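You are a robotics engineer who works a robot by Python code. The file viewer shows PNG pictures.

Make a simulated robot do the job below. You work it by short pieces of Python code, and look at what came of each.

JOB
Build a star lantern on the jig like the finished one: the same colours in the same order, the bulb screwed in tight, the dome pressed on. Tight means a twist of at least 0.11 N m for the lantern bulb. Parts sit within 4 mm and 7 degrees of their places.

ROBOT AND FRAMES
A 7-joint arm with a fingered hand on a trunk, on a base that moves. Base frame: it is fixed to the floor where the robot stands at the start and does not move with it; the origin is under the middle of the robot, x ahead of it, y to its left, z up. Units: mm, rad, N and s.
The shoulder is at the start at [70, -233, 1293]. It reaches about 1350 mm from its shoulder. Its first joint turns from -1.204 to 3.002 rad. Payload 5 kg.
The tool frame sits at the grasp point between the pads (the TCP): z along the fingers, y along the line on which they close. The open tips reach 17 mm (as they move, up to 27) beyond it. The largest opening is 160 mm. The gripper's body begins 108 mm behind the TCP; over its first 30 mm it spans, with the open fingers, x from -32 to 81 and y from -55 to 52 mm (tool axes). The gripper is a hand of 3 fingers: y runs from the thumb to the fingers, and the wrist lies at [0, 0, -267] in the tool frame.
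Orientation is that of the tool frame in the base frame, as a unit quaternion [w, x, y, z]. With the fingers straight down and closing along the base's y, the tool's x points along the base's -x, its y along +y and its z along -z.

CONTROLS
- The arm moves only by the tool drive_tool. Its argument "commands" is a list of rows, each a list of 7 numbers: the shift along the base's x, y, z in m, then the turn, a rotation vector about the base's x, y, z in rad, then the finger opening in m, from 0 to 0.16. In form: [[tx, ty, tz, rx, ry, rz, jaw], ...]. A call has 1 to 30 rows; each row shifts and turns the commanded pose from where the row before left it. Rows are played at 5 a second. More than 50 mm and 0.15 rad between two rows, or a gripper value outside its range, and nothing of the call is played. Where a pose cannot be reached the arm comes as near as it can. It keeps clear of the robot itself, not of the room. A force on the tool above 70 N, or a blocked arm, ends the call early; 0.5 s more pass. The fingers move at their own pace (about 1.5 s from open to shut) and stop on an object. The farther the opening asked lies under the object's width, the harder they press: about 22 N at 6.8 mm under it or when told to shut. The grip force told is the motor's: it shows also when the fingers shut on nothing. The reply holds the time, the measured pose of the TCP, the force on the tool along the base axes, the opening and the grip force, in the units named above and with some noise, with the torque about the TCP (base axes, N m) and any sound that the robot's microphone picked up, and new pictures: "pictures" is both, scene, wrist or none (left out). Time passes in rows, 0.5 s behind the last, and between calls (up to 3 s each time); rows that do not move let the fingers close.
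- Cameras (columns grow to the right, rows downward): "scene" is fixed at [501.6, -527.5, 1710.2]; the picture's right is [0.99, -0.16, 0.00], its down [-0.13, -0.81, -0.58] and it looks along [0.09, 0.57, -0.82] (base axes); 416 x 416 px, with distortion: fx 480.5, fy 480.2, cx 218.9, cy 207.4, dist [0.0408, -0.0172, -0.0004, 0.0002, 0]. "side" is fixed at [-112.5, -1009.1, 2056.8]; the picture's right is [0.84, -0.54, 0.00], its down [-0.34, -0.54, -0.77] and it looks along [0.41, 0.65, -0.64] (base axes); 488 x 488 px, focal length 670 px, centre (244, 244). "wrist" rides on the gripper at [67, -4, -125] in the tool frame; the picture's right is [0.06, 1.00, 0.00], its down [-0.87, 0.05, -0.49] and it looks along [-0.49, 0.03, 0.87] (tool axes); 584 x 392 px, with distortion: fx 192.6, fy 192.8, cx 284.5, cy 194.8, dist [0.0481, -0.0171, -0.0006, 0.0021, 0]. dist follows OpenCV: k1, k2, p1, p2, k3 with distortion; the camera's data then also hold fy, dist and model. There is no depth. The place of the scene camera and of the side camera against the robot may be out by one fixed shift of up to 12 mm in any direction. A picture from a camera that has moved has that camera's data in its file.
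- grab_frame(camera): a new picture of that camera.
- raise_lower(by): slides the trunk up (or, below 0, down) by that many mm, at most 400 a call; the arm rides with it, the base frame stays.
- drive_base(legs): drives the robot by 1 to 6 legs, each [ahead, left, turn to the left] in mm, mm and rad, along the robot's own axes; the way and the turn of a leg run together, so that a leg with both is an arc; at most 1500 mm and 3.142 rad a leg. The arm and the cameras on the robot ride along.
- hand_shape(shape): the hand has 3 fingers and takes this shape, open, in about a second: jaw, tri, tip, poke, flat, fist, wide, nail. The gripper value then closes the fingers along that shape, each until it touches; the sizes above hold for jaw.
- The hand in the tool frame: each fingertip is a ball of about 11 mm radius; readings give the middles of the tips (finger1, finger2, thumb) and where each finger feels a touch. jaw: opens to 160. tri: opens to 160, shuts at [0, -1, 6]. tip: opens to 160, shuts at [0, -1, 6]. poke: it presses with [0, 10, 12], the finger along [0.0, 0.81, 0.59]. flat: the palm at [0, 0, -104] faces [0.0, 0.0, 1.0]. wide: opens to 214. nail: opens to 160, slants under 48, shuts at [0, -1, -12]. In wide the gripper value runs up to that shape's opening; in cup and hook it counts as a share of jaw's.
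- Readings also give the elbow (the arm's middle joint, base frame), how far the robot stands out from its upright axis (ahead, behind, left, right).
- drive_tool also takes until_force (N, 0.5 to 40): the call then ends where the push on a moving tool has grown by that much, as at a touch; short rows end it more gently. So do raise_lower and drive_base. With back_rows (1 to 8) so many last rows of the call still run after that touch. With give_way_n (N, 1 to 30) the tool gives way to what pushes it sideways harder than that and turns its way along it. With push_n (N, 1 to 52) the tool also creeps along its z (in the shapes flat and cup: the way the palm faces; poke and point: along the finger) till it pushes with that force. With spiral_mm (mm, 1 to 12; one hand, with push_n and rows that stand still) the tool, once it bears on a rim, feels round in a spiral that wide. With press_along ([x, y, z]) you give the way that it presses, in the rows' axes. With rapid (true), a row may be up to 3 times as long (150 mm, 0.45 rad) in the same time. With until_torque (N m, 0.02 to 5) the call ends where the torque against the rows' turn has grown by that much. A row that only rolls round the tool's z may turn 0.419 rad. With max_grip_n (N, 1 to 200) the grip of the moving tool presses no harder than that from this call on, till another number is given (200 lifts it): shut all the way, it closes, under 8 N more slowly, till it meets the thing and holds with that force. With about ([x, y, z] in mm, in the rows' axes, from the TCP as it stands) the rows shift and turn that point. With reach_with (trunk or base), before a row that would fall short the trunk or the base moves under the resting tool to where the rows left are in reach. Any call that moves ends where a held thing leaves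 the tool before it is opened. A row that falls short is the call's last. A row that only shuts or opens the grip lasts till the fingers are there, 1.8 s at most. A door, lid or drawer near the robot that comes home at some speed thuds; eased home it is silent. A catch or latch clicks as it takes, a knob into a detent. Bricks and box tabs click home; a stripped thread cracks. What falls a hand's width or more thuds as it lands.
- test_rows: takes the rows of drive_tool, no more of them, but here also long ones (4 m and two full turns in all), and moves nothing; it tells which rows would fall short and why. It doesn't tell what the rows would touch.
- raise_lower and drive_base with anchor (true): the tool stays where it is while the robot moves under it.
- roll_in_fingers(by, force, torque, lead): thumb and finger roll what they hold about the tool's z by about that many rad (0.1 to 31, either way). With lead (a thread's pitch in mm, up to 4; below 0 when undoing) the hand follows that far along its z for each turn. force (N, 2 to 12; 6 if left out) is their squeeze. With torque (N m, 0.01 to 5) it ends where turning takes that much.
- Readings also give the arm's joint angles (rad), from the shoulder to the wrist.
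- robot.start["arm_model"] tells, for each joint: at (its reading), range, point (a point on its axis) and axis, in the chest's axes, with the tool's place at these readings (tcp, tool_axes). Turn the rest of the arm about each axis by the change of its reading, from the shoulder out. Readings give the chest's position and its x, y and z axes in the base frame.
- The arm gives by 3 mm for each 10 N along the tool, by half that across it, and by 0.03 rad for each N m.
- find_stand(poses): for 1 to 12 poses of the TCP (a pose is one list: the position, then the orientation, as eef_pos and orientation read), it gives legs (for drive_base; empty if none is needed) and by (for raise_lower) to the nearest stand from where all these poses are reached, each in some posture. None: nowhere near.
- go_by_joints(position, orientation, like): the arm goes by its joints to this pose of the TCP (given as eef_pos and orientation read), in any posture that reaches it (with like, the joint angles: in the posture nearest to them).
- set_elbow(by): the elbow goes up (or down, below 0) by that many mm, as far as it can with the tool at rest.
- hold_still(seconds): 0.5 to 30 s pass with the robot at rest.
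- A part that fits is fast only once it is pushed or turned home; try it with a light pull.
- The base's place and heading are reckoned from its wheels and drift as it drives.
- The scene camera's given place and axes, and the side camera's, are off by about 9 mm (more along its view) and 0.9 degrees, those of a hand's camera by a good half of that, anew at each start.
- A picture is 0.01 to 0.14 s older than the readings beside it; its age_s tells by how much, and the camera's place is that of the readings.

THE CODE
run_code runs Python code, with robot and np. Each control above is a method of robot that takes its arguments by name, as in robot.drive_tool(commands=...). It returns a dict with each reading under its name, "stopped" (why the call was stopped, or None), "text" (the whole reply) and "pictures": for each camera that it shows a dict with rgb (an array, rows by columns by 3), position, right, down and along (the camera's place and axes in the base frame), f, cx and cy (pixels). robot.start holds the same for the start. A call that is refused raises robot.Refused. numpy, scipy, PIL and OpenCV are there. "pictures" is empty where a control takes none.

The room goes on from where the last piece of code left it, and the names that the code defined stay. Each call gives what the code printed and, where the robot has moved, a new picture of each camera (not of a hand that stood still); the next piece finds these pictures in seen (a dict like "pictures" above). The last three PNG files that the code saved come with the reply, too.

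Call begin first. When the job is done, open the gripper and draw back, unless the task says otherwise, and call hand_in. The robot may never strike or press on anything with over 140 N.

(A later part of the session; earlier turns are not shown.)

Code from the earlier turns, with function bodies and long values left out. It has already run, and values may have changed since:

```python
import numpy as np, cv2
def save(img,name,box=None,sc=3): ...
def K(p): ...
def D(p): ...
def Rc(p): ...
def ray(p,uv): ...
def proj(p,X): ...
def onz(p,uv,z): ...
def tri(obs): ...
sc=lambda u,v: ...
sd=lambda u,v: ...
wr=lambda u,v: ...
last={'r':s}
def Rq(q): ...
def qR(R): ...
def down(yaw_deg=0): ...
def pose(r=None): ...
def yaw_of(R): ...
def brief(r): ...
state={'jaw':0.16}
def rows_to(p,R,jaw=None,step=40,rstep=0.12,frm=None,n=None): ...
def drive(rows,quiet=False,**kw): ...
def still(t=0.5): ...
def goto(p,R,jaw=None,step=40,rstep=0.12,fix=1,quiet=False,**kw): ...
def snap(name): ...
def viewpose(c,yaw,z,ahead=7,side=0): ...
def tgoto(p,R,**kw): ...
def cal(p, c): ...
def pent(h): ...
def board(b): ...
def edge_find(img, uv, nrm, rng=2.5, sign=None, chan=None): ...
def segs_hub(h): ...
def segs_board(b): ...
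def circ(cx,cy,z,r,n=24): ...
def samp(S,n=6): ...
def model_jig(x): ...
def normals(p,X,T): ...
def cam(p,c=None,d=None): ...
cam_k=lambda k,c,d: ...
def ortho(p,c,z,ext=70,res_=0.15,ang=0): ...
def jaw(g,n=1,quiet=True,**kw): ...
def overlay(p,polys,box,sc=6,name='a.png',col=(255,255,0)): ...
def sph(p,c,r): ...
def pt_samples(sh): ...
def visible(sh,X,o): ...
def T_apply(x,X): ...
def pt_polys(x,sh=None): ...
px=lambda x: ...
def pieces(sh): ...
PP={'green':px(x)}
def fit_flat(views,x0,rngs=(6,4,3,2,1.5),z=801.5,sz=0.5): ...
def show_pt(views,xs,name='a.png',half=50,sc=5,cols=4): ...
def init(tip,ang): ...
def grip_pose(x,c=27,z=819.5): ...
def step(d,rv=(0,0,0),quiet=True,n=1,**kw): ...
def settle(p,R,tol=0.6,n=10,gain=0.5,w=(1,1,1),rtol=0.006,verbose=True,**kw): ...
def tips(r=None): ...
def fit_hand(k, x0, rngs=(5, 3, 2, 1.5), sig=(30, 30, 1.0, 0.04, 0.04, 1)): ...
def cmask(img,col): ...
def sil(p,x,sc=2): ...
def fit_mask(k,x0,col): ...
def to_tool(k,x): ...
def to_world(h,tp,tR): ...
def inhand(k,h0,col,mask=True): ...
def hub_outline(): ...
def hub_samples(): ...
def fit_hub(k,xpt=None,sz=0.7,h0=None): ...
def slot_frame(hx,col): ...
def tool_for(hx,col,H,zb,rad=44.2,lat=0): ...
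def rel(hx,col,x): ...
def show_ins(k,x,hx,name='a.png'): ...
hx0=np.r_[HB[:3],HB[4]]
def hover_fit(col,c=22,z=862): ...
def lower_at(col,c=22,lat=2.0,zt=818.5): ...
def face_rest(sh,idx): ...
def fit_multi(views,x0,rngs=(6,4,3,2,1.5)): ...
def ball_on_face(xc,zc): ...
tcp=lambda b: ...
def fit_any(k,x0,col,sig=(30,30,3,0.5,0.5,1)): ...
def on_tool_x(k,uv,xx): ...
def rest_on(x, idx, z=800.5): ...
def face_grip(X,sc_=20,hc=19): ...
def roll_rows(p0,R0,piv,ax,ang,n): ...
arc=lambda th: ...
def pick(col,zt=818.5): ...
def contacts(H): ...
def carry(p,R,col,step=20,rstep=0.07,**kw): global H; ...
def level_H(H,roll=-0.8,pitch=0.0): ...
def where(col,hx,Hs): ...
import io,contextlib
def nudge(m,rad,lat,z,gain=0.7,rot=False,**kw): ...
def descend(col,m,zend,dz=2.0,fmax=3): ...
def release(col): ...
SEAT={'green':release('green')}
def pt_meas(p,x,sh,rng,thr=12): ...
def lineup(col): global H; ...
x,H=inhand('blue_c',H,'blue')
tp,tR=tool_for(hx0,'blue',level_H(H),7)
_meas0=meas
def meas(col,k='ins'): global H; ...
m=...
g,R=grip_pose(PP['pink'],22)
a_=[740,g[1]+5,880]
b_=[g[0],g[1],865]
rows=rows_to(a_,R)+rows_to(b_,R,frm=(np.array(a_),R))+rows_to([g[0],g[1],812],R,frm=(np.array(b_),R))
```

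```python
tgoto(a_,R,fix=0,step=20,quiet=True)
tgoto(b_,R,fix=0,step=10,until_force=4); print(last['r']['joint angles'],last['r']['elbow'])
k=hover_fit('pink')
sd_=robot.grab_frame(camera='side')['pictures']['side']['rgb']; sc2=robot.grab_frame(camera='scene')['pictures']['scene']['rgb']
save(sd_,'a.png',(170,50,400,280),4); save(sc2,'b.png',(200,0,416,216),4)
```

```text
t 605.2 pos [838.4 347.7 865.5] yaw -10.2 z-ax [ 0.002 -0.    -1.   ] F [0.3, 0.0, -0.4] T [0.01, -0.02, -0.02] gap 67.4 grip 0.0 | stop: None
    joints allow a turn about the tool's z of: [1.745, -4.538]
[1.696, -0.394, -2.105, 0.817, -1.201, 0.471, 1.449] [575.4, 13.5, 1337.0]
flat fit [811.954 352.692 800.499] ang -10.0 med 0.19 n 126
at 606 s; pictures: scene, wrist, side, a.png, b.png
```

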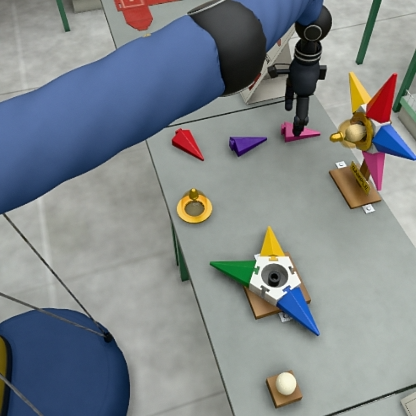

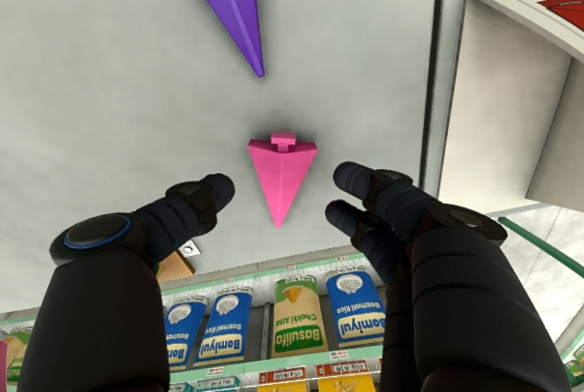

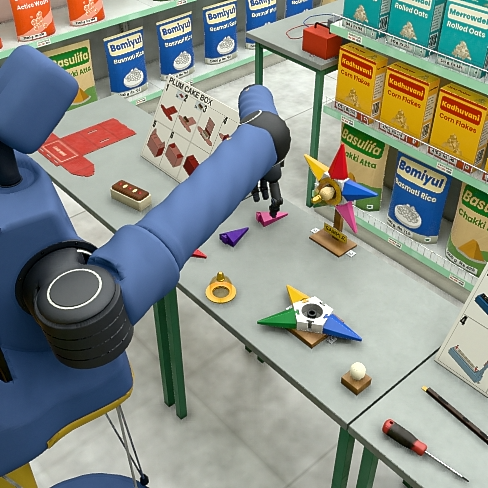

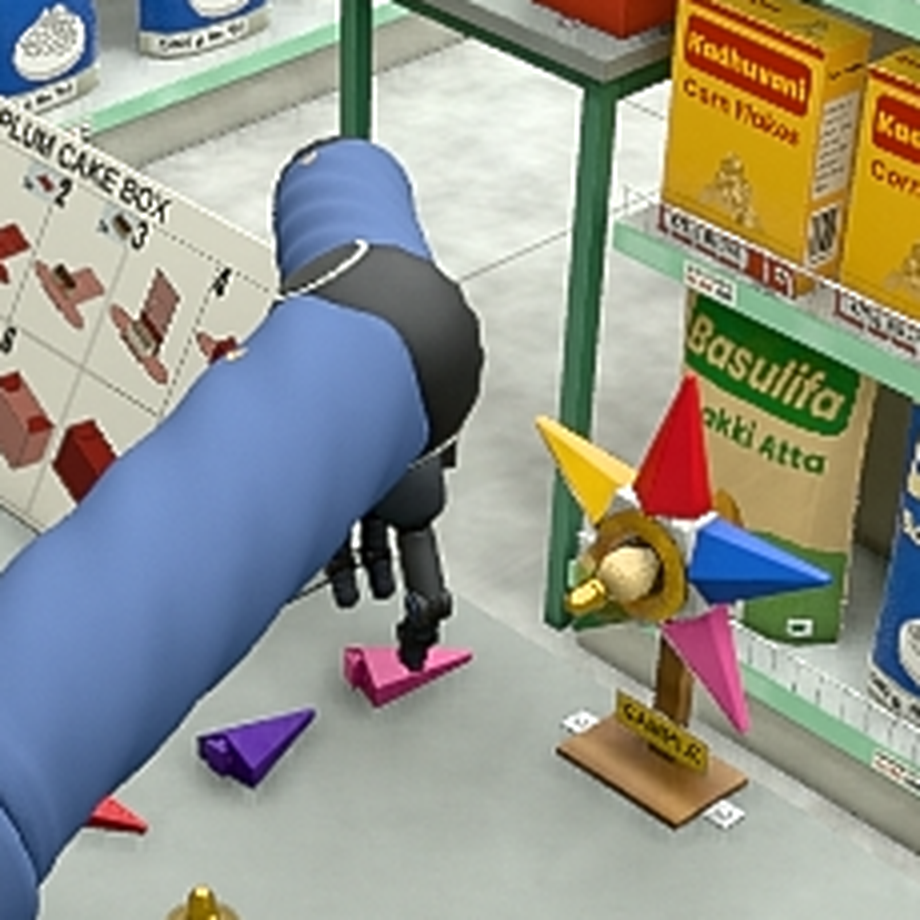

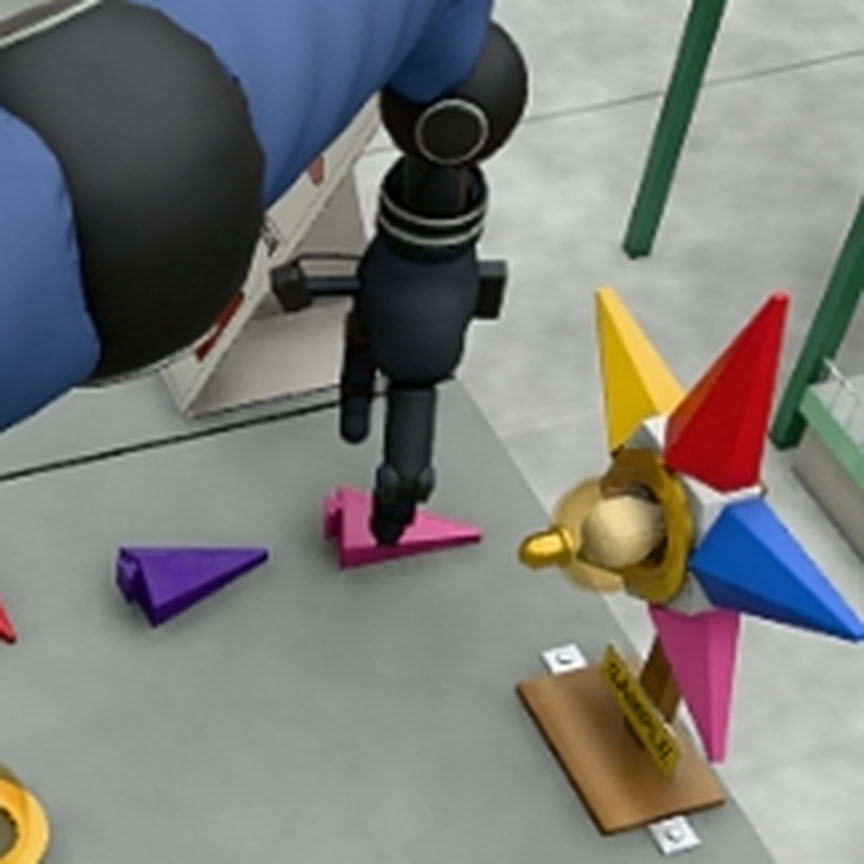

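```python
x,H=pick('pink'); show_pt(['pink_g'],[x],half=80,sc=5); print(last['r']['joint angles'])
```

```text
settled 7 err [-0.068  0.05  -0.8  ] rot [ 0.134  0.218 -0.006] F [0.2, -0.6, 0.5]
flat fit [812.166 352.675 800.497] ang -10.0 med 0.23 n 116
settled 0 err [-0.28   0.061  0.2  ] rot [ 0.134  0.218 -0.021] F [0.1, 0.0, -0.3]
t 614.7 pos [834.2 350.5 819.4] yaw -10.0 z-ax [-0.004  0.002 -1.   ] F [-0.8, 0.1, 0.3] T [0.02, -0.01, -0.01] gap 67.1 grip 0.0 | stop: None
    mean force: [0.08, 0.37, 0.48]
    touch: [-, [-18.8, 44.4, 18.8], -]
gap 42.4 grip 3.3 tips [[14.6, 31.8, 6.2], [-14.8, 31.1, 6.0], [0.1, -31.9, 4.1]] touch [[15.8, 25.1, 6.3], [-13.7, 21.1, 5.8], [3.7, -22.0, 5.2]]
gap 39.1 grip 10.0 tips [[14.4, 32.8, 6.0], [-14.7, 29.0, 5.8], [0.0, -31.1, 5.3]] touch [[16.1, 25.7, 6.1], [-13.9, 21.4, 6.6], [3.9, -22.1, 5.8]]
fit [809.636 352.878 799.823] yaw/pitch/roll [-1.889  0.658 -1.316] med 0.16 n 99
in tool [25.938 -1.994 19.282] [ 8.094  0.436 -1.443]
f1 s 13.6 h 14.4 wall 17.4
f2 s 42.7 h 14.0 wall 13.5
th s 18.6 h 13.6 wall 16.7
[1.56, -0.4, -1.977, 0.707, -1.29, 0.298, 1.325]
at 620 s; pictures: scene, wrist, side, a.png
```

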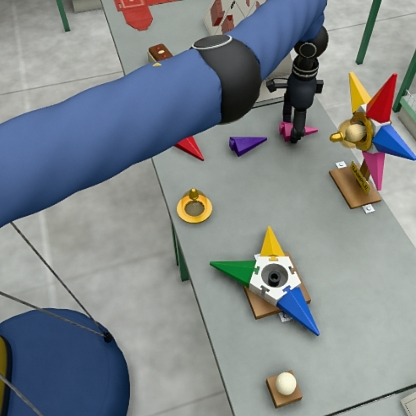

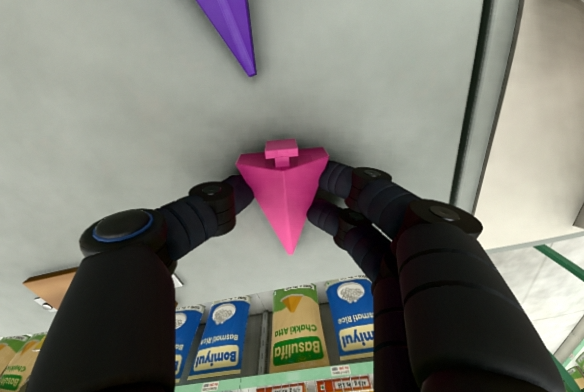

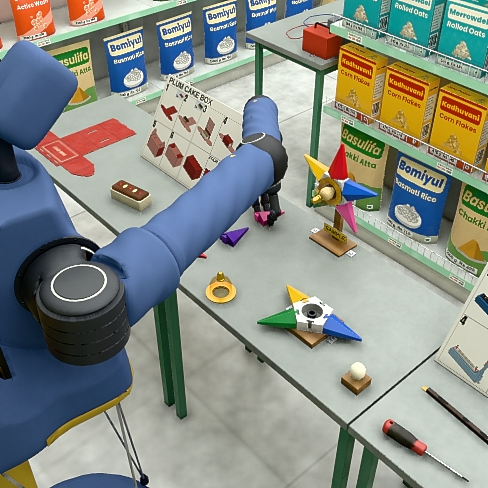

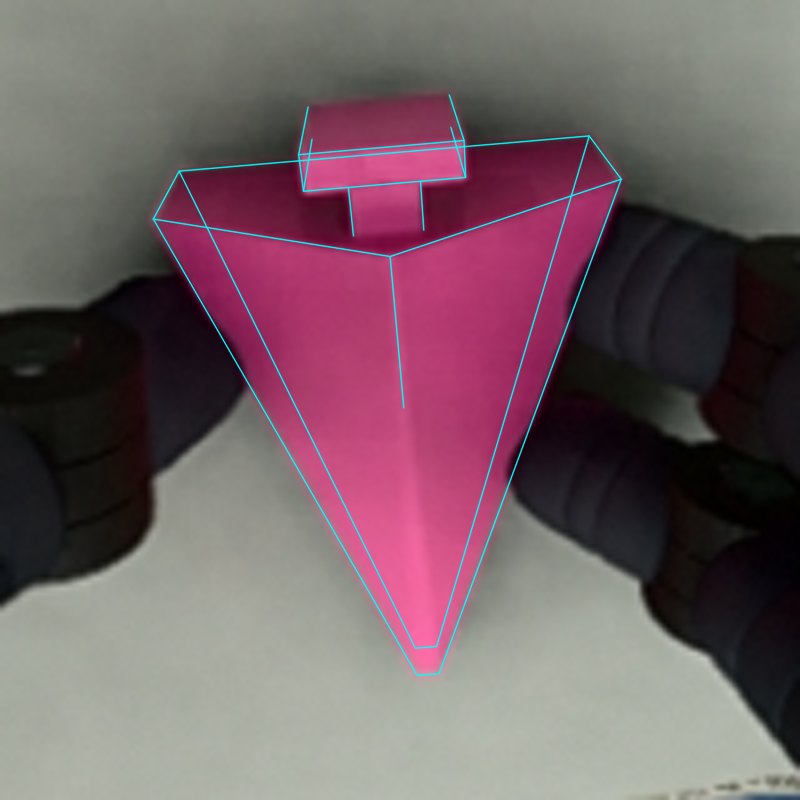

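```python
jaw(32.5,max_grip_n=14); still(); tips()
step((0,0,7),n=2); x,H=inhand('pink_c',H,'pink')
carry([805,275,827],down(-10),'pink',until_force=4)
carry([720,205,827],down(-10),'pink')
carry([690,180,827],down(100),'pink')
tp,tR=tool_for(hx0,'pink',level_H(H),7); print(tp,yaw_of(tR))
carry([680,165,827],tR,'pink')
x=carry([640,65,827],tR,'pink'); contacts(H)
```

```text
gap 40.2 grip 13.8 tips [[15.2, 30.8, 6.0], [-14.7, 29.0, 5.8], [-0.3, -31.8, 4.6]] touch [[15.0, 24.9, 5.9], [-14.2, 21.1, 5.7], [3.7, -21.8, 5.4]]
fit [808.433 352.786 808.71 ] yaw/pitch/roll [-2.086  0.994 -0.572] med 0.17 n 100
in tool [26.39  -1.759 18.597] [ 7.897  0.771 -0.698]
at [805.5, 275.5, 829.3] gap 40.2 grip 13.8 F [-0.3, -0.2, -0.3]
fit [779.621 277.712 809.201] yaw/pitch/roll [-2.263 -0.345 -2.486] med 0.15 n 99
in tool [25.945 -2.257 19.596] [ 7.719 -0.138 -2.017]
at [718.2, 203.0, 824.5] gap 40.2 grip 13.5 F [0.1, 0.0, 0.6]
fit [692.35  205.507 805.201] yaw/pitch/roll [-2.298  0.057 -1.904] med 0.15 n 98
in tool [25.873 -2.298 19.603] [ 7.687 -0.162 -2.144]
at [691.2, 180.5, 828.1] gap 39.5 grip 14.2 F [0.0, -1.0, -0.5]
fit [698.398 155.246 808.96 ] yaw/pitch/roll [107.635  -0.322  -1.369] med 0.16 n 102
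in tool [26.497 -2.587 18.937] [ 7.569 -0.102 -1.237]
[ 630.015 -128.744  873.425] -142.9013371430267
at [679.0, 167.2, 829.3] gap 39.4 grip 14.1 F [0.1, 0.5, -0.1]
fit [699.452 184.533 810.559] yaw/pitch/roll [-136.14    -0.056    1.687] med 0.20 n 102
in tool [26.73  -1.995 18.856] [ 7.138 -0.232  0.46 ]
at [637.2, 63.5, 826.3] gap 39.5 grip 14.1 F [-0.2, -0.4, -0.3]
fit [657.883  80.678 806.922] yaw/pitch/roll [-135.669   -0.239    1.489] med 0.16 n 99
in tool [26.627 -1.974 19.082] [ 7.14  -0.407  0.517]
f1 s 14.1 h 12.5 wall 17.3
f2 s 43.3 h 14.2 wall 13.4
th s 19.8 h 13.9 wall 16.6
at 645 s; pictures: scene, wrist, side
```

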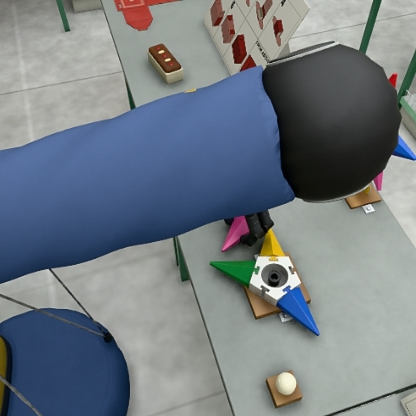

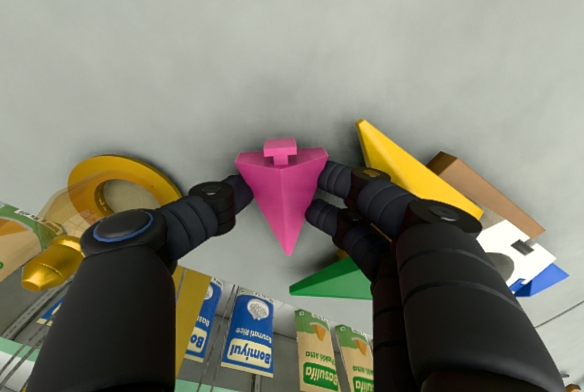

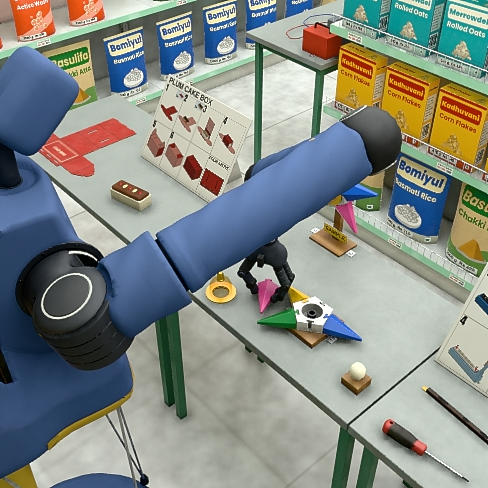

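```python
carry([640,62,882],tR,'pink',step=12)
carry([632,-110,881],tR,'pink',step=15,until_force=4)
m=lineup('pink'); show_ins('ins',state['xi'],state['hx']);
```

```text
at [641.7, 64.0, 882.7] gap 39.5 grip 14.1 F [-0.3, 0.1, 0.0]
fit [661.707  81.402 862.883] yaw/pitch/roll [-135.564   -0.356    1.283] med 0.20 n 105
in tool [26.36  -2.086 19.418] [ 7.248 -0.522  0.312]
at [633.3, -111.8, 881.6] gap 39.7 grip 14.2 F [-0.2, -0.4, -0.3]
fit [652.876 -94.554 861.751] yaw/pitch/roll [-135.366   -0.468    0.947] med 0.20 n 101
in tool [26.227 -2.437 19.791] [ 7.302 -0.278 -0.491]
key(rad,lat)  0.16 -1.19 | top  0.20 -1.40 | base z   6.01 | ypr [-0.8  0.1  0.4] F [-0.  -0.2 -0.3] Hx 27.0 Hz 18.7 grip 14.0
key(rad,lat) -0.15  0.31 | top -0.15  0.02 | base z   3.97 | ypr [-0.3  0.   0.6] F [ 0.1 -0.2 -0.2] Hx 27.0 Hz 18.8 grip 14.5
key(rad,lat)  0.70  0.08 | top  0.72 -0.26 | base z   1.21 | ypr [-0.4  0.   0.7] F [-0.3  0.1  0. ] Hx 27.0 Hz 18.8 grip 14.3
key(rad,lat)  0.61 -0.87 | top  0.57 -1.26 | base z  -1.75 | ypr [-0.4 -0.1  0.8] F [ 0.1 -0.2 -0. ] Hx 26.9 Hz 18.9 grip 13.6
at 660 s; pictures: scene, wrist, side, a.png
```

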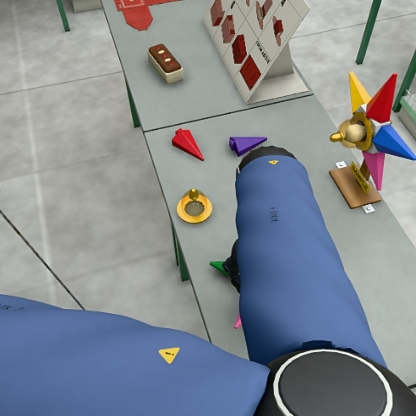

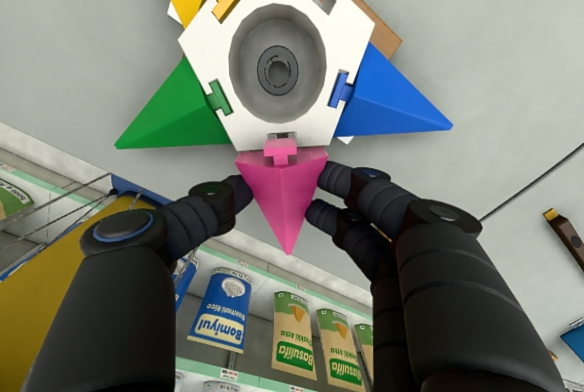

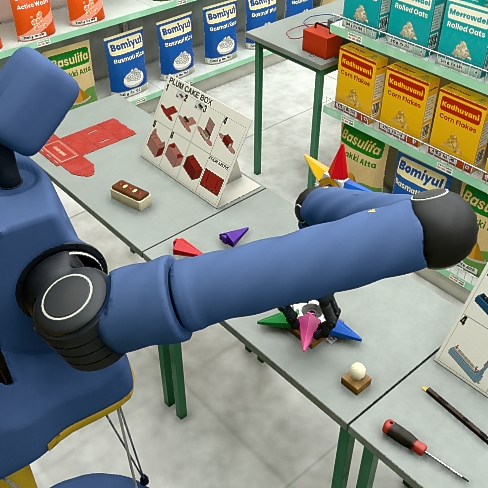

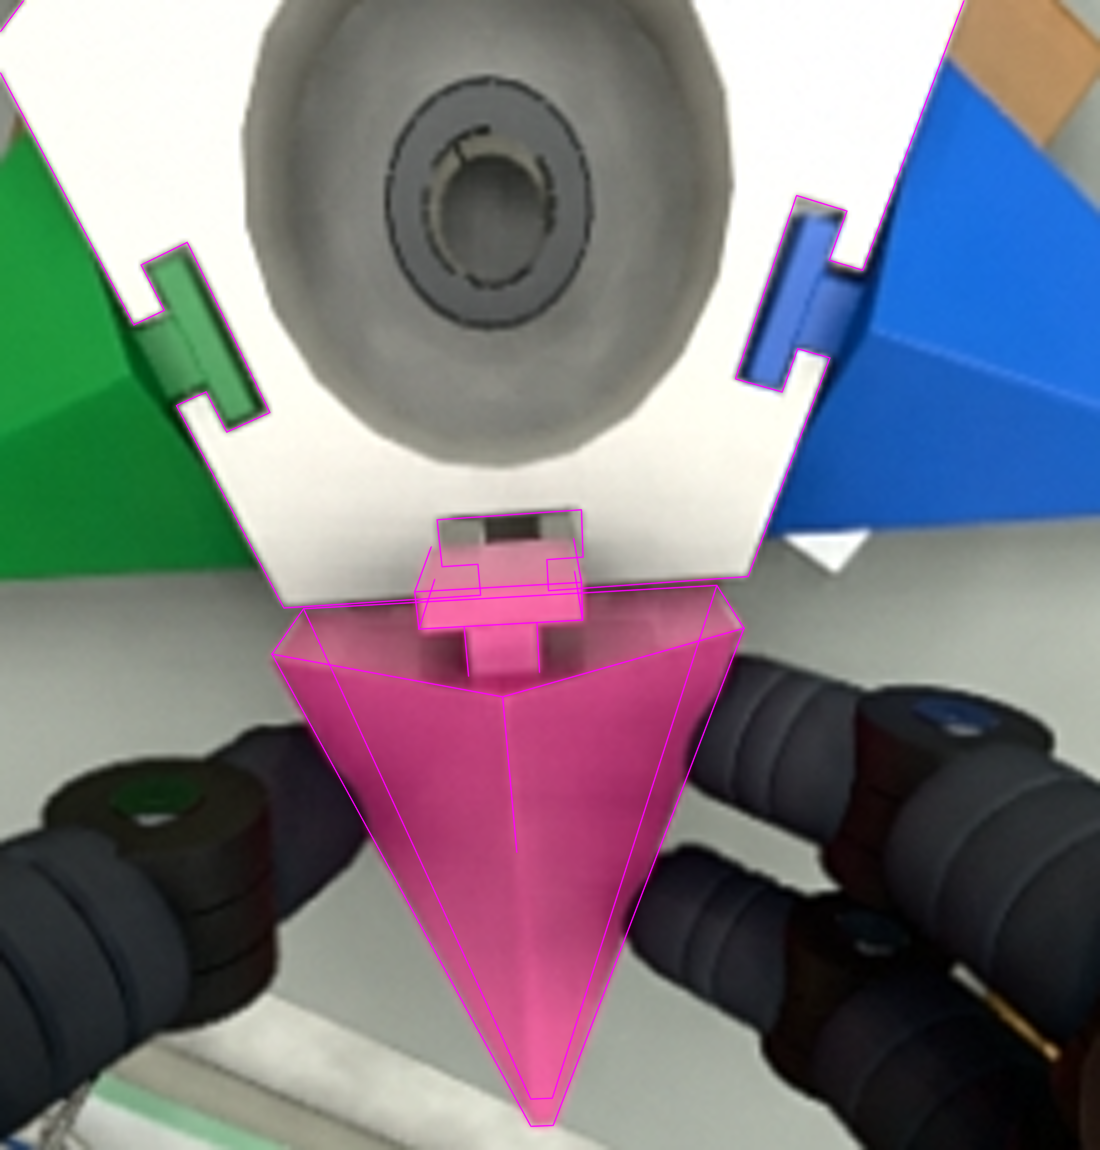

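```python
nudge(m,0.2,0,None,gain=0.8); m=meas('pink')
m=descend('pink',m,-10)
if m['z']<-8.5: m=descend('pink',m,-35,dz=3)
print(last['r']['eef_pos']); tips()
if pose()[0][2]<835.6: SEAT['pink']=release('pink')
else: show_ins('ins',state['xi'],state['hx'])
```

```text
key(rad,lat)  0.57 -0.90 | top  0.58 -1.22 | base z  -1.64 | ypr [-0.3  0.   0.7] F [-0.2  0.2  0.2] Hx 27.0 Hz 18.8 grip 14.4
key(rad,lat)  0.79 -0.32 | top  0.81 -0.66 | base z  -3.75 | ypr [-0.4  0.   0.7] F [ 0.1 -0.1 -0.3] Hx 27.0 Hz 18.8 grip 13.6
key(rad,lat) -0.16  0.21 | top -0.08  0.15 | base z  -5.10 | ypr [-0.3  0.2  0.1] F [0.1 0.  0. ] Hx 27.0 Hz 18.7 grip 13.3
key(rad,lat) -0.22 -0.04 | top -0.21 -0.26 | base z  -6.75 | ypr [-0.3  0.   0.5] F [-0.2  0.2 -0.3] Hx 27.0 Hz 18.8 grip 13.6
key(rad,lat) -0.05  0.47 | top -0.01  0.13 | base z  -8.81 | ypr [-0.3  0.1  0.7] F [-0.2 -0.2 -0.1] Hx 27.0 Hz 18.8 grip 14.3
key(rad,lat) -0.26  0.33 | top -0.26  0.09 | base z -10.20 | ypr [-0.3  0.   0.5] F [-0.1  0.4 -0.4] Hx 26.9 Hz 18.8 grip 14.0
key(rad,lat) -0.17 -0.61 | top -0.21 -0.66 | base z -13.17 | ypr [-0.3 -0.1  0.1] F [-0.   0.3  0. ] Hx 26.9 Hz 19.1 grip 13.6
key(rad,lat) -0.01 -0.07 | top  0.04 -0.11 | base z -16.02 | ypr [-0.1  0.1  0.1] F [ 0.1 -0.1 -0.4] Hx 27.2 Hz 18.6 grip 13.9
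key(rad,lat) -0.01 -0.01 | top -0.06 -0.48 | base z -18.73 | ypr [-0.2 -0.1  1. ] F [ 0.2 -0.2 -0.2] Hx 26.9 Hz 19.0 grip 13.6
(fixed H) key  0.20  0.45 base z -22.86 tcp z 843.9 F [ 0.1 -0.2 -0.3] grip 14.4
(fixed H) key  0.22 -0.39 base z -25.27 tcp z 840.8 F [-0.2  0.6 -0.4] grip 14.2
(fixed H) key -0.35  1.07 base z -28.60 tcp z 837.4 F [-0.  -0.1  0. ] grip 14.1
(fixed H) key  0.56  0.72 base z -31.54 tcp z 833.7 F [-0.8  0.1 -0. ] grip 13.6
(fixed H) key  0.24  0.62 base z -32.15 tcp z 833.1 F [-0.5 -0.3  1.1] grip 13.3
held up stopped in row 2: the force on the tool changed by as much as was asked; the commanded pose now lies on the row's line, as far along as the tool got
[630.5, -131.4, 833.1]
gap 40.1 grip 13.3 tips [[15.1, 30.6, 5.0], [-15.3, 28.5, 4.9], [-0.1, -31.0, 5.2]] touch [[15.8, 24.2, 5.4], [-13.7, 18.9, 4.9], [4.1, -22.3, 4.7]]
hub [681.288 -81.03  847.589] ang 9.10 med 0.10 126
fit [ 651.823 -111.823  817.483] yaw/pitch/roll [-135.682    0.564    2.021] med 0.07 n 81
key bottom (rad,lat,z) [ -1.561   0.867 -27.032] key top [-1.308 -0.089 -0.051] yaw/pitch/roll [-0.777  0.564  2.021]
at 682 s; pictures: scene, wrist, side, a.png
```

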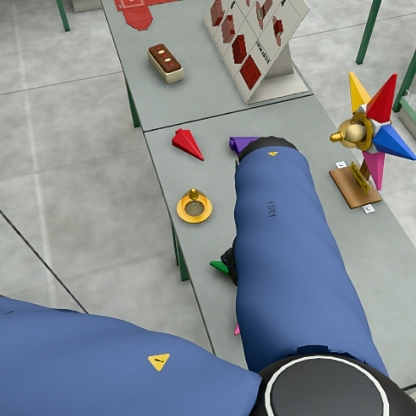

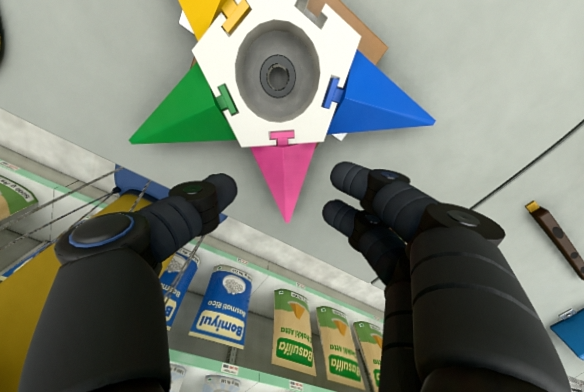

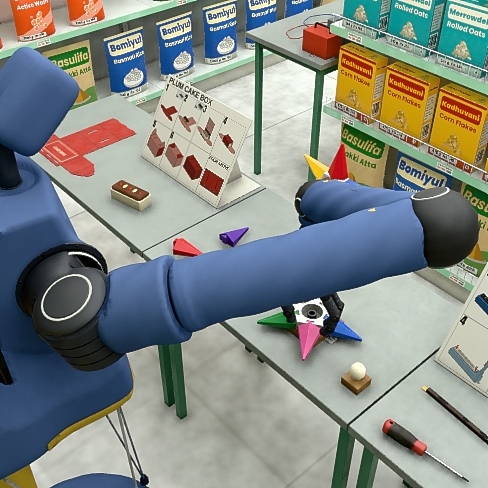

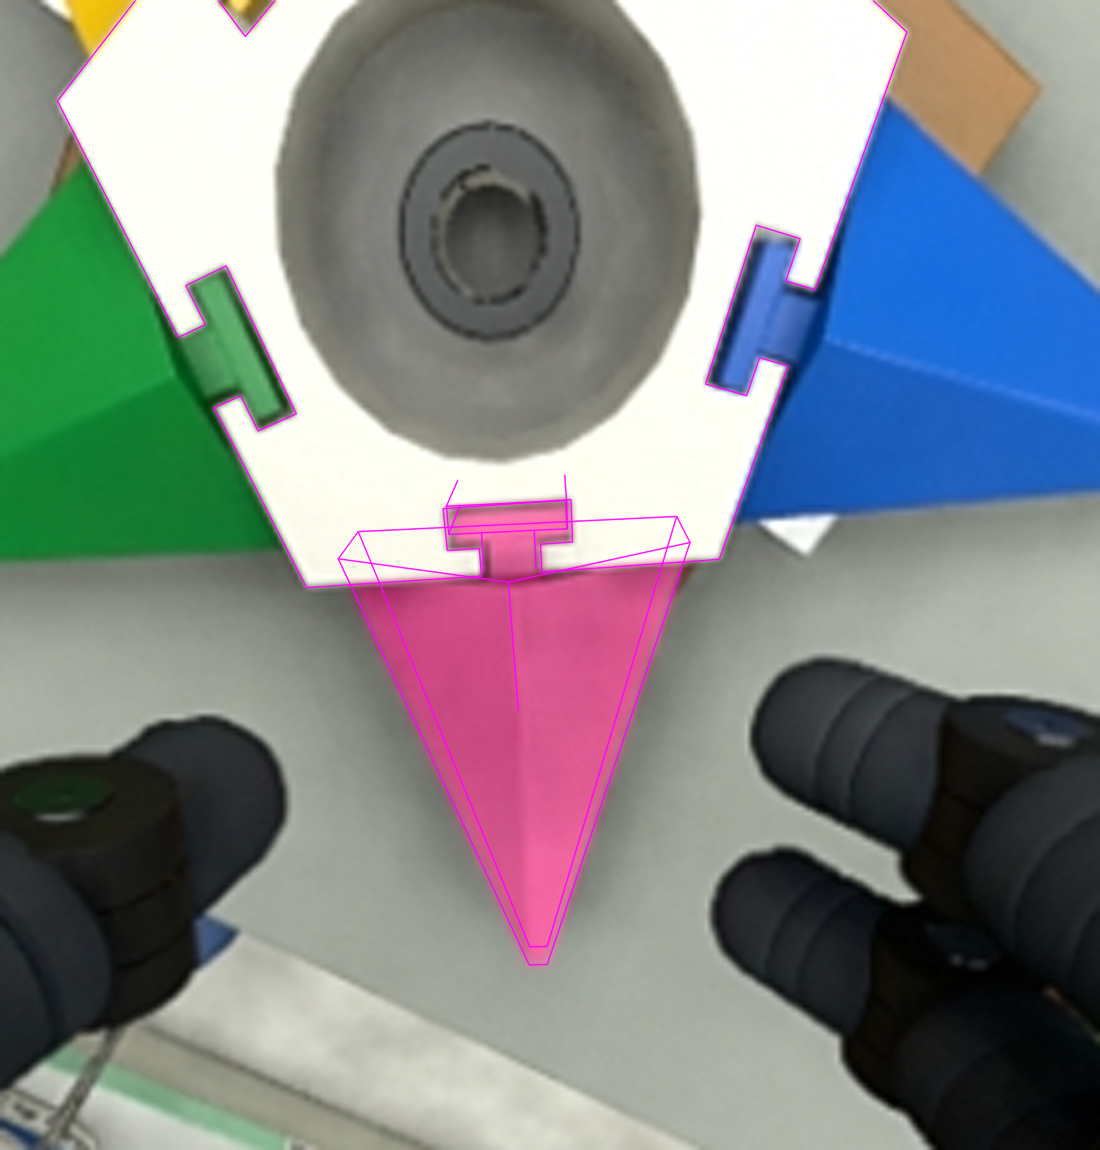

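```python
step((0,0,45),n=2); jaw(68)
tgoto([640,0,930],down(120),fix=0,quiet=True)
tgoto([630,200,930],down(10),fix=0,quiet=True)
tgoto([550,355,890],down(-35),fix=0); print(last['r']['joint angles'],last['r']['elbow'])
snap('rd0'); x0=PP['red'].copy(); x0[2]=800; PP['red']=fit_flat(['rd0'],fit_mask('rd0',x0,'red'),rngs=(3,2,1.5),z=800,sz=0.1)
g,R=grip_pose(PP['red'],22); print(g,yaw_of(R))
b_=[g[0],g[1],865]; rows=rows_to(b_,R)+rows_to([g[0],g[1],812],R,frm=(np.array(b_),R))
print(robot.test_rows(commands=[[float(v) for v in w] for w in rows])['text'])
```

```text
t 693.1 pos [548.4 353.2 890.7] yaw -34.7 z-ax [ 0.004  0.001 -1.   ] F [-0.1, 0.5, 0.1] T [-0.01, 0.01, 0.0] gap 67.3 grip 0.1 | stop: None
    joints allow a turn about the tool's z of: [0.524, -5.585]
[1.745, -0.258, -1.827, 1.62, -1.262, 0.147, 2.487] [596.4, -55.7, 1373.9]
flat fit [537.892 373.816 799.999] ang -59.6 med 0.20 n 127
[549.011 354.833 819.5  ] -59.639934224905595
every row is in reach
fingertips at the last pose, as now bent (base frame): [[579.0, 390.0, 806.0], [595.0, 364.0, 806.0], [509.0, 331.0, 807.0]]
at 694 s; pictures: scene, wrist, side
```

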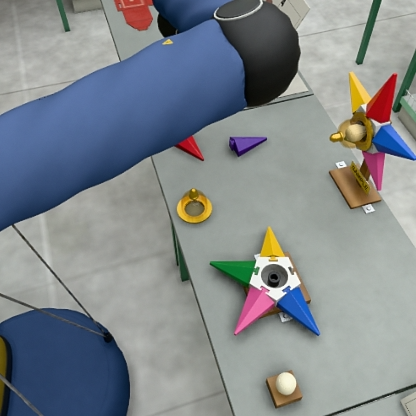

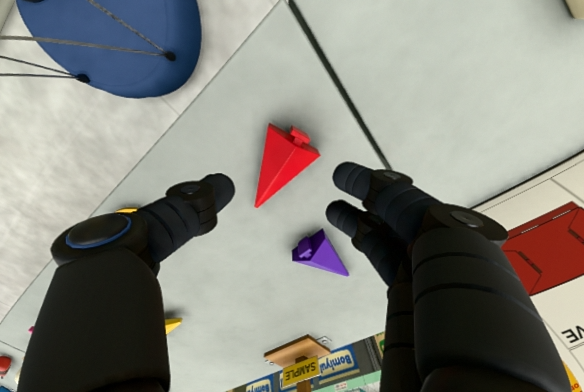

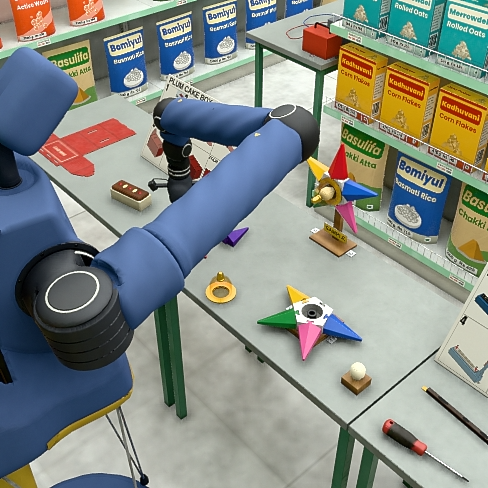

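```python
hover_fit('red')
x,H=pick('red')
if last['r']['grip_force']<12.5: jaw(32.5,max_grip_n=14); still(); tips(); x,H=inhand('red_g',H,'red'); contacts(H)
show_pt(['red_g'],[x],half=80,sc=5); print(last['r']['joint angles'])
```

```text
flat fit [537.809 374.556 800.497] ang -59.5 med 0.27 n 126
settled 5 err [-0.493  0.188  0.   ] rot [0.156 0.043 0.182] F [0.1, 0.0, 0.4]
flat fit [538.077 374.821 800.495] ang -59.3 med 0.37 n 123
settled 3 err [0.578 0.38  0.   ] rot [ 0.156  0.043 -0.012] F [0.8, -0.3, 0.7]
t 703.3 pos [550.2 355.8 818. ] yaw -59.3 z-ax [ 0.001  0.002 -1.   ] F [0.5, -0.1, 1.4] T [0.04, 0.0, 0.02] gap 67.7 grip 0.1 | stop: None
    mean force: [-0.26, -0.18, 0.46]
    touch: [-, [-17.8, 44.9, 19.2], -]
gap 42.7 grip 4.0 tips [[16.0, 33.1, 6.2], [-15.3, 30.5, 6.7], [0.1, -32.9, 5.5]] touch [[15.9, 24.6, 8.3], [-14.3, 20.3, 5.7], [4.3, -24.3, 5.2]]
gap 40.2 grip 13.8 tips [[15.1, 31.9, 5.9], [-14.5, 28.4, 5.5], [0.4, -31.7, 4.6]] touch [[16.2, 24.9, 8.2], [-13.8, 19.1, 6.3], [4.2, -24.4, 6.0]]
fit [535.864 375.466 798.555] yaw/pitch/roll [-51.462   0.56   -0.825] med 0.13 n 101
in tool [24.31  -2.507 19.764] [ 7.87   0.518 -0.931]
f1 s 11.3 h 12.2 wall 17.7
f2 s 40.6 h 14.6 wall 13.8
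th s 16.6 h 14.7 wall 17.0
[1.607, -0.269, -1.861, 1.553, -1.271, 0.035, 2.859]
at 709 s; pictures: scene, wrist, side, a.png
```

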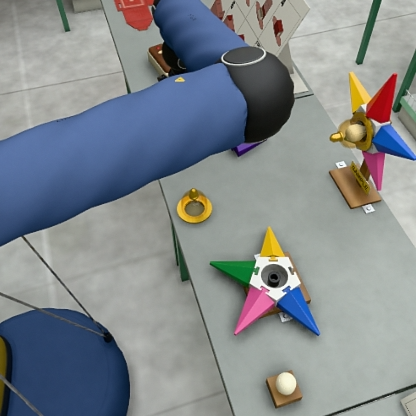

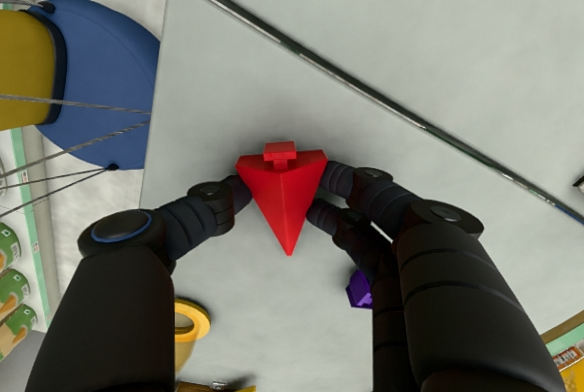

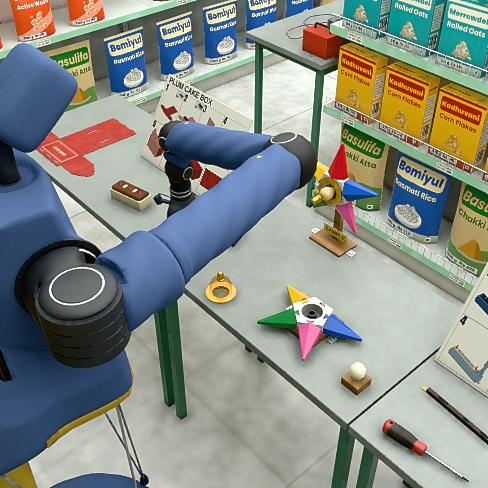

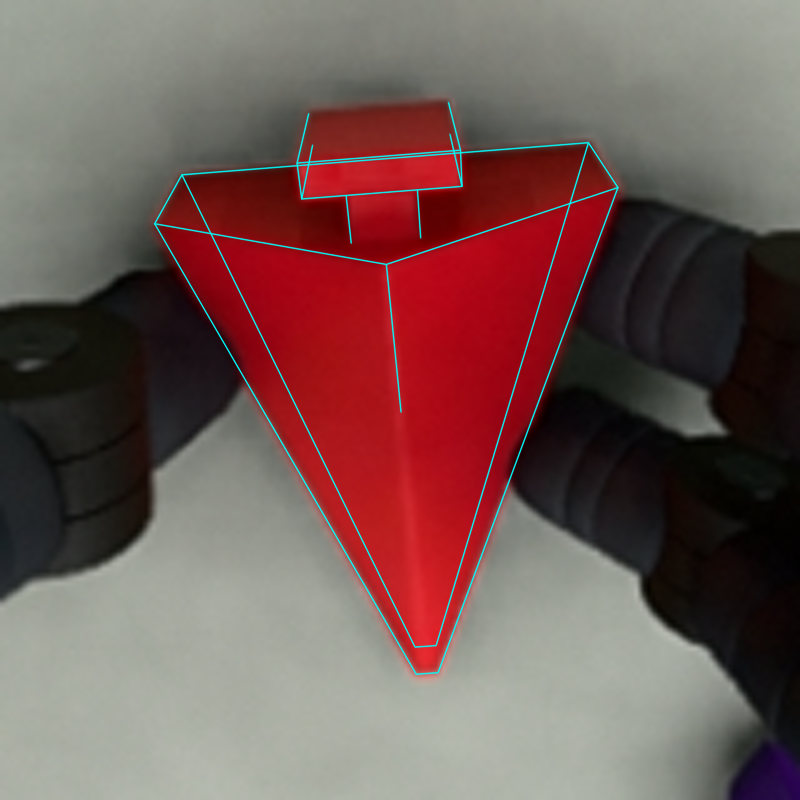

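```python
step((0,0,7),n=2); x,H=inhand('red_c',H,'red')
carry([615,240,827],down(-55),'red',until_force=4)
carry([700,170,827],down(-45),'red')
carry([778,65,827],down(-45),'red')
tp,tR=tool_for(hx0,'red',level_H(H),7); print(tp,yaw_of(tR))
carry([820,-45,827],tR,'red')
carry([812,-52,tp[2]+2],tR,'red',step=12)
m=lineup('red'); show_ins('ins',state['xi'],state['hx']);
```

```text
fit [535.119 375.831 805.413] yaw/pitch/roll [-51.422   0.514  -1.057] med 0.11 n 103
in tool [24.182 -2.596 20.051] [ 7.911  0.365 -1.121]
at [614.6, 239.5, 827.1] gap 40.1 grip 12.8 F [0.2, 0.8, 0.6]
fit [598.41  257.657 806.6  ] yaw/pitch/roll [-47.46   -0.644  -0.299] med 0.13 n 102
in tool [24.062 -2.924 20.438] [ 7.821 -0.497 -0.23 ]
at [698.8, 168.0, 825.9] gap 40.1 grip 13.3 F [0.0, -0.2, 0.4]
fit [679.224 182.895 805.491] yaw/pitch/roll [-36.87   -0.332  -0.892] med 0.11 n 103
in tool [24.067 -3.058 20.355] [ 7.903 -0.443 -0.863]
at [780.6, 69.4, 827.8] gap 40.1 grip 13.1 F [-0.1, 0.1, -0.2]
fit [761.307  83.87  806.927] yaw/pitch/roll [-36.869  -0.67   -0.593] med 0.11 n 103
in tool [24.001 -3.07  20.506] [ 7.907 -0.505 -0.872]
[749.232 -70.134 874.925] 0.7630429306414216
at [819.7, -45.9, 827.5] gap 40.5 grip 14.8 F [0.2, 0.2, -0.9]
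fit [795.162 -48.658 807.636] yaw/pitch/roll [ 8.038  0.307 -0.053] med 0.11 n 98
in tool [24.23  -2.779 19.967] [ 7.805  0.093 -1.009]
at [811.9, -51.9, 877.5] gap 40.5 grip 14.0 F [0.1, -0.2, 0.0]
fit [787.34  -54.994 857.963] yaw/pitch/roll [ 9.1    0.733 -0.315] med 0.11 n 106
in tool [24.431 -2.81  19.558] [ 7.835  0.234 -0.853]
key(rad,lat)  1.29 -1.24 | top  1.23 -1.23 | base z   5.89 | ypr [-0.4 -0.1 -0. ] F [-0.2  0.   0.1] Hx 24.3 Hz 19.9 grip 14.3
key(rad,lat) -0.06 -0.18 | top -0.18 -0.21 | base z   3.64 | ypr [-0.4 -0.3  0.1] F [-0.2 -0.3 -0.7] Hx 24.1 Hz 20.3 grip 13.5
key(rad,lat)  0.49  0.24 | top  0.36  0.23 | base z   1.27 | ypr [-0.5 -0.3  0. ] F [ 0.2  0.1 -0.6] Hx 24.0 Hz 20.3 grip 14.1
key(rad,lat)  1.52 -0.70 | top  1.34 -0.59 | base z  -2.12 | ypr [-0.4 -0.4 -0.2] F [ 0.   0.1 -0.3] Hx 24.0 Hz 20.4 grip 14.3
at 734 s; pictures: scene, wrist, side, a.png
```

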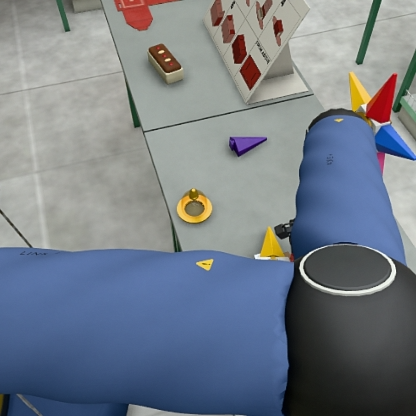

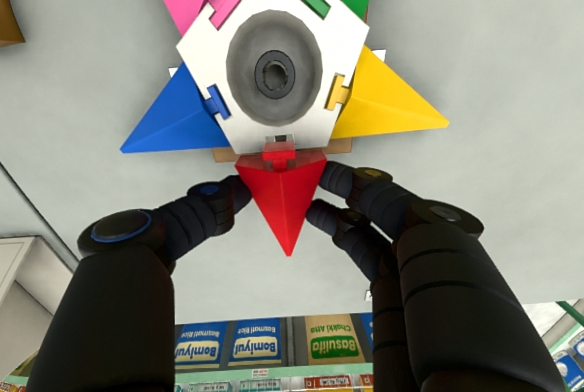

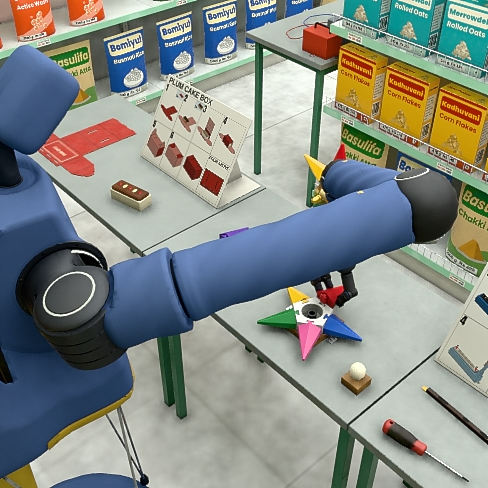

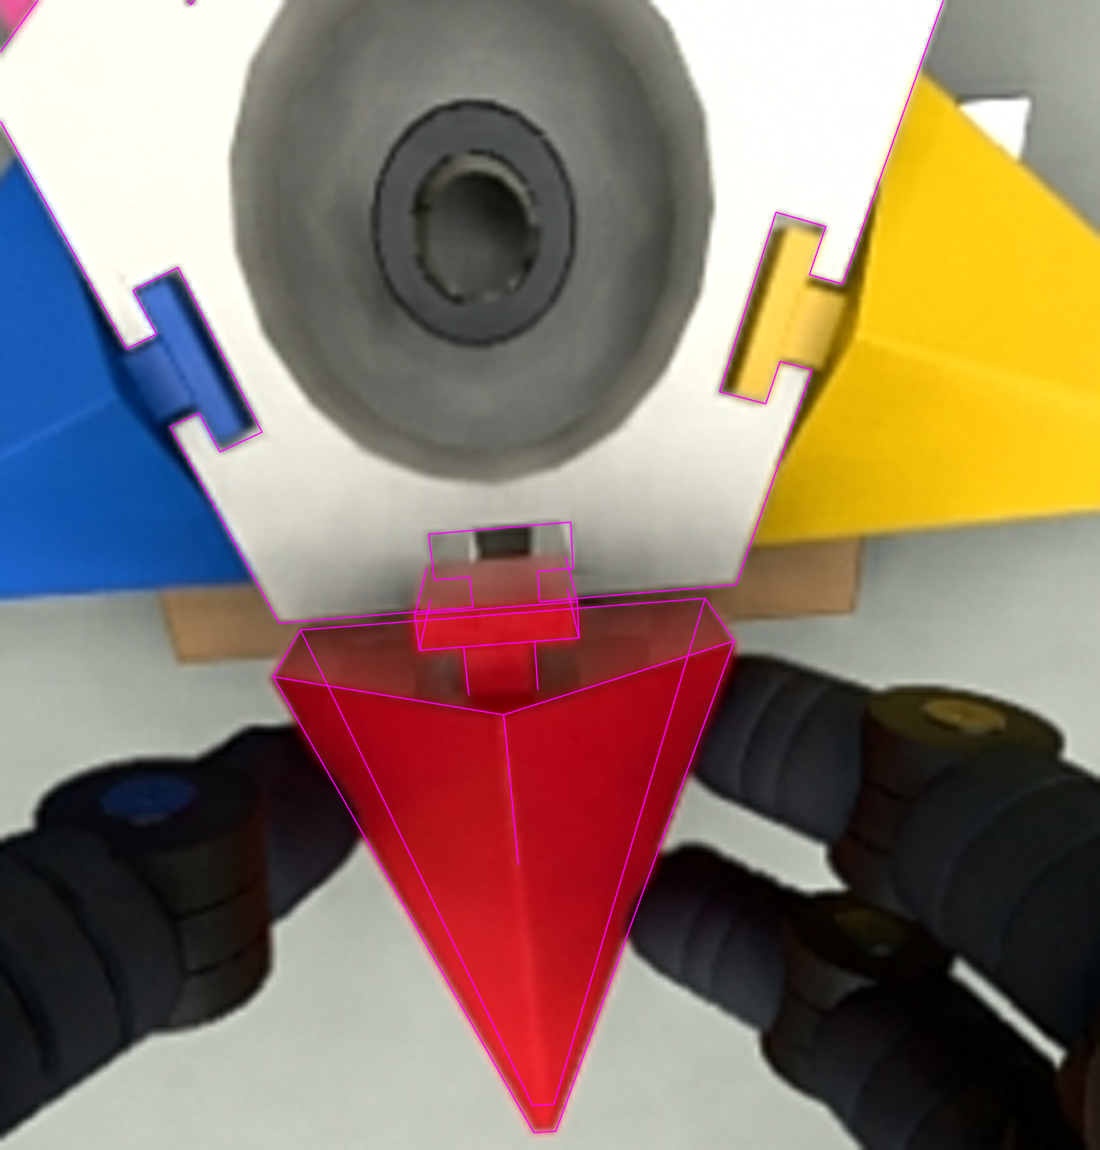

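```python
for i in range(3):
    nudge(m,0.2,0,None,gain=0.7); m=meas('red')
    if abs(m['rad']-0.2)<0.6 and abs(m['lat'])<0.7: break
m=descend('red',m,-10)
if m['z']<-8.5: m=descend('red',m,-36,dz=3)
print(last['r']['eef_pos']); tips()
if pose()[0][2]<836.2: SEAT['red']=release('red')
else: show_ins('ins',state['xi'],state['hx'])
```

```text
key(rad,lat)  0.42  0.13 | top  0.32  0.18 | base z  -1.15 | ypr [-0.5 -0.2 -0.1] F [-0.4  0.2 -0.7] Hx 24.1 Hz 20.3 grip 14.2
key(rad,lat)  0.00  0.12 | top -0.30  0.06 | base z  -3.36 | ypr [-0.1 -0.6  0.1] F [ 0.3 -0.1  0. ] Hx 24.0 Hz 20.4 grip 13.9
key(rad,lat)  0.06 -0.44 | top -0.14 -0.49 | base z  -5.33 | ypr [-0.  -0.4  0.1] F [ 0.5 -0.2  0.2] Hx 24.0 Hz 20.4 grip 13.9
key(rad,lat)  0.42  0.27 | top  0.28  0.30 | base z  -6.74 | ypr [-0.1 -0.3 -0.1] F [-0.1  0.2 -0.1] Hx 24.1 Hz 20.3 grip 13.9
key(rad,lat)  0.42 -0.27 | top  0.28 -0.21 | base z  -8.96 | ypr [-0.1 -0.3 -0.1] F [-0.2 -0.1 -0.2] Hx 24.2 Hz 20.2 grip 14.3
key(rad,lat) -0.13  0.53 | top -0.51  1.00 | base z  -9.92 | ypr [-0.1 -0.8 -1. ] F [0.1 0.3 0. ] Hx 24.2 Hz 20.4 grip 13.8
key(rad,lat) -0.51  0.21 | top -0.65  0.63 | base z -11.37 | ypr [-0.1 -0.3 -0.9] F [ 0.1 -0.4  0.4] Hx 24.7 Hz 19.6 grip 12.5
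key(rad,lat) -0.47 -0.15 | top -0.56  0.02 | base z -14.65 | ypr [-0.2 -0.2 -0.4] F [0.4 0.  0. ] Hx 24.8 Hz 19.6 grip 11.4
key(rad,lat) -0.65  0.28 | top -0.55  0.68 | base z -17.86 | ypr [-0.   0.2 -0.8] F [ 0.1  0.1 -0.4] Hx 25.3 Hz 18.7 grip 11.6
key(rad,lat) -0.29  0.51 | top -0.23  0.90 | base z -20.07 | ypr [ 0.   0.1 -0.8] F [-0.2 -0.7  0.2] Hx 25.2 Hz 18.9 grip 12.1
(fixed H) key -0.03  0.52 base z -22.92 tcp z 844.2 F [-0.2 -0.6 -0.2] grip 12.2
(fixed H) key  0.04 -0.57 base z -26.66 tcp z 839.7 F [-0.4 -0.3 -0.5] grip 12.4
(fixed H) key  0.17 -0.03 base z -29.93 tcp z 836.4 F [ 0.  -0.1 -0. ] grip 12.2
(fixed H) key  0.24  0.28 base z -31.53 tcp z 834.6 F [-0.6 -0.2  1.6] grip 12.4
held up stopped in row 2: the force on the tool changed by as much as was asked; the commanded pose now lies on the row's line, as far along as the tool got
[752.6, -68.6, 834.6]
gap 39.6 grip 12.4 tips [[15.2, 32.0, 6.8], [-14.5, 28.4, 5.5], [0.4, -31.7, 4.6]] touch [[15.6, 23.4, 7.3], [-13.9, 19.6, 6.9], [4.3, -24.7, 6.0]]
hub [681.206 -80.123 848.596] ang 8.98 med 0.14 127
fit [721.542 -74.121 820.001] yaw/pitch/roll [ 9.038  3.212 -1.478] med 0.07 n 80
key bottom (rad,lat,z) [ -3.241  -0.297 -25.167] key top [-1.73   0.401  1.781] yaw/pitch/roll [ 0.06   3.212 -1.478]
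at 758 s; pictures: scene, wrist, side, a.png
```

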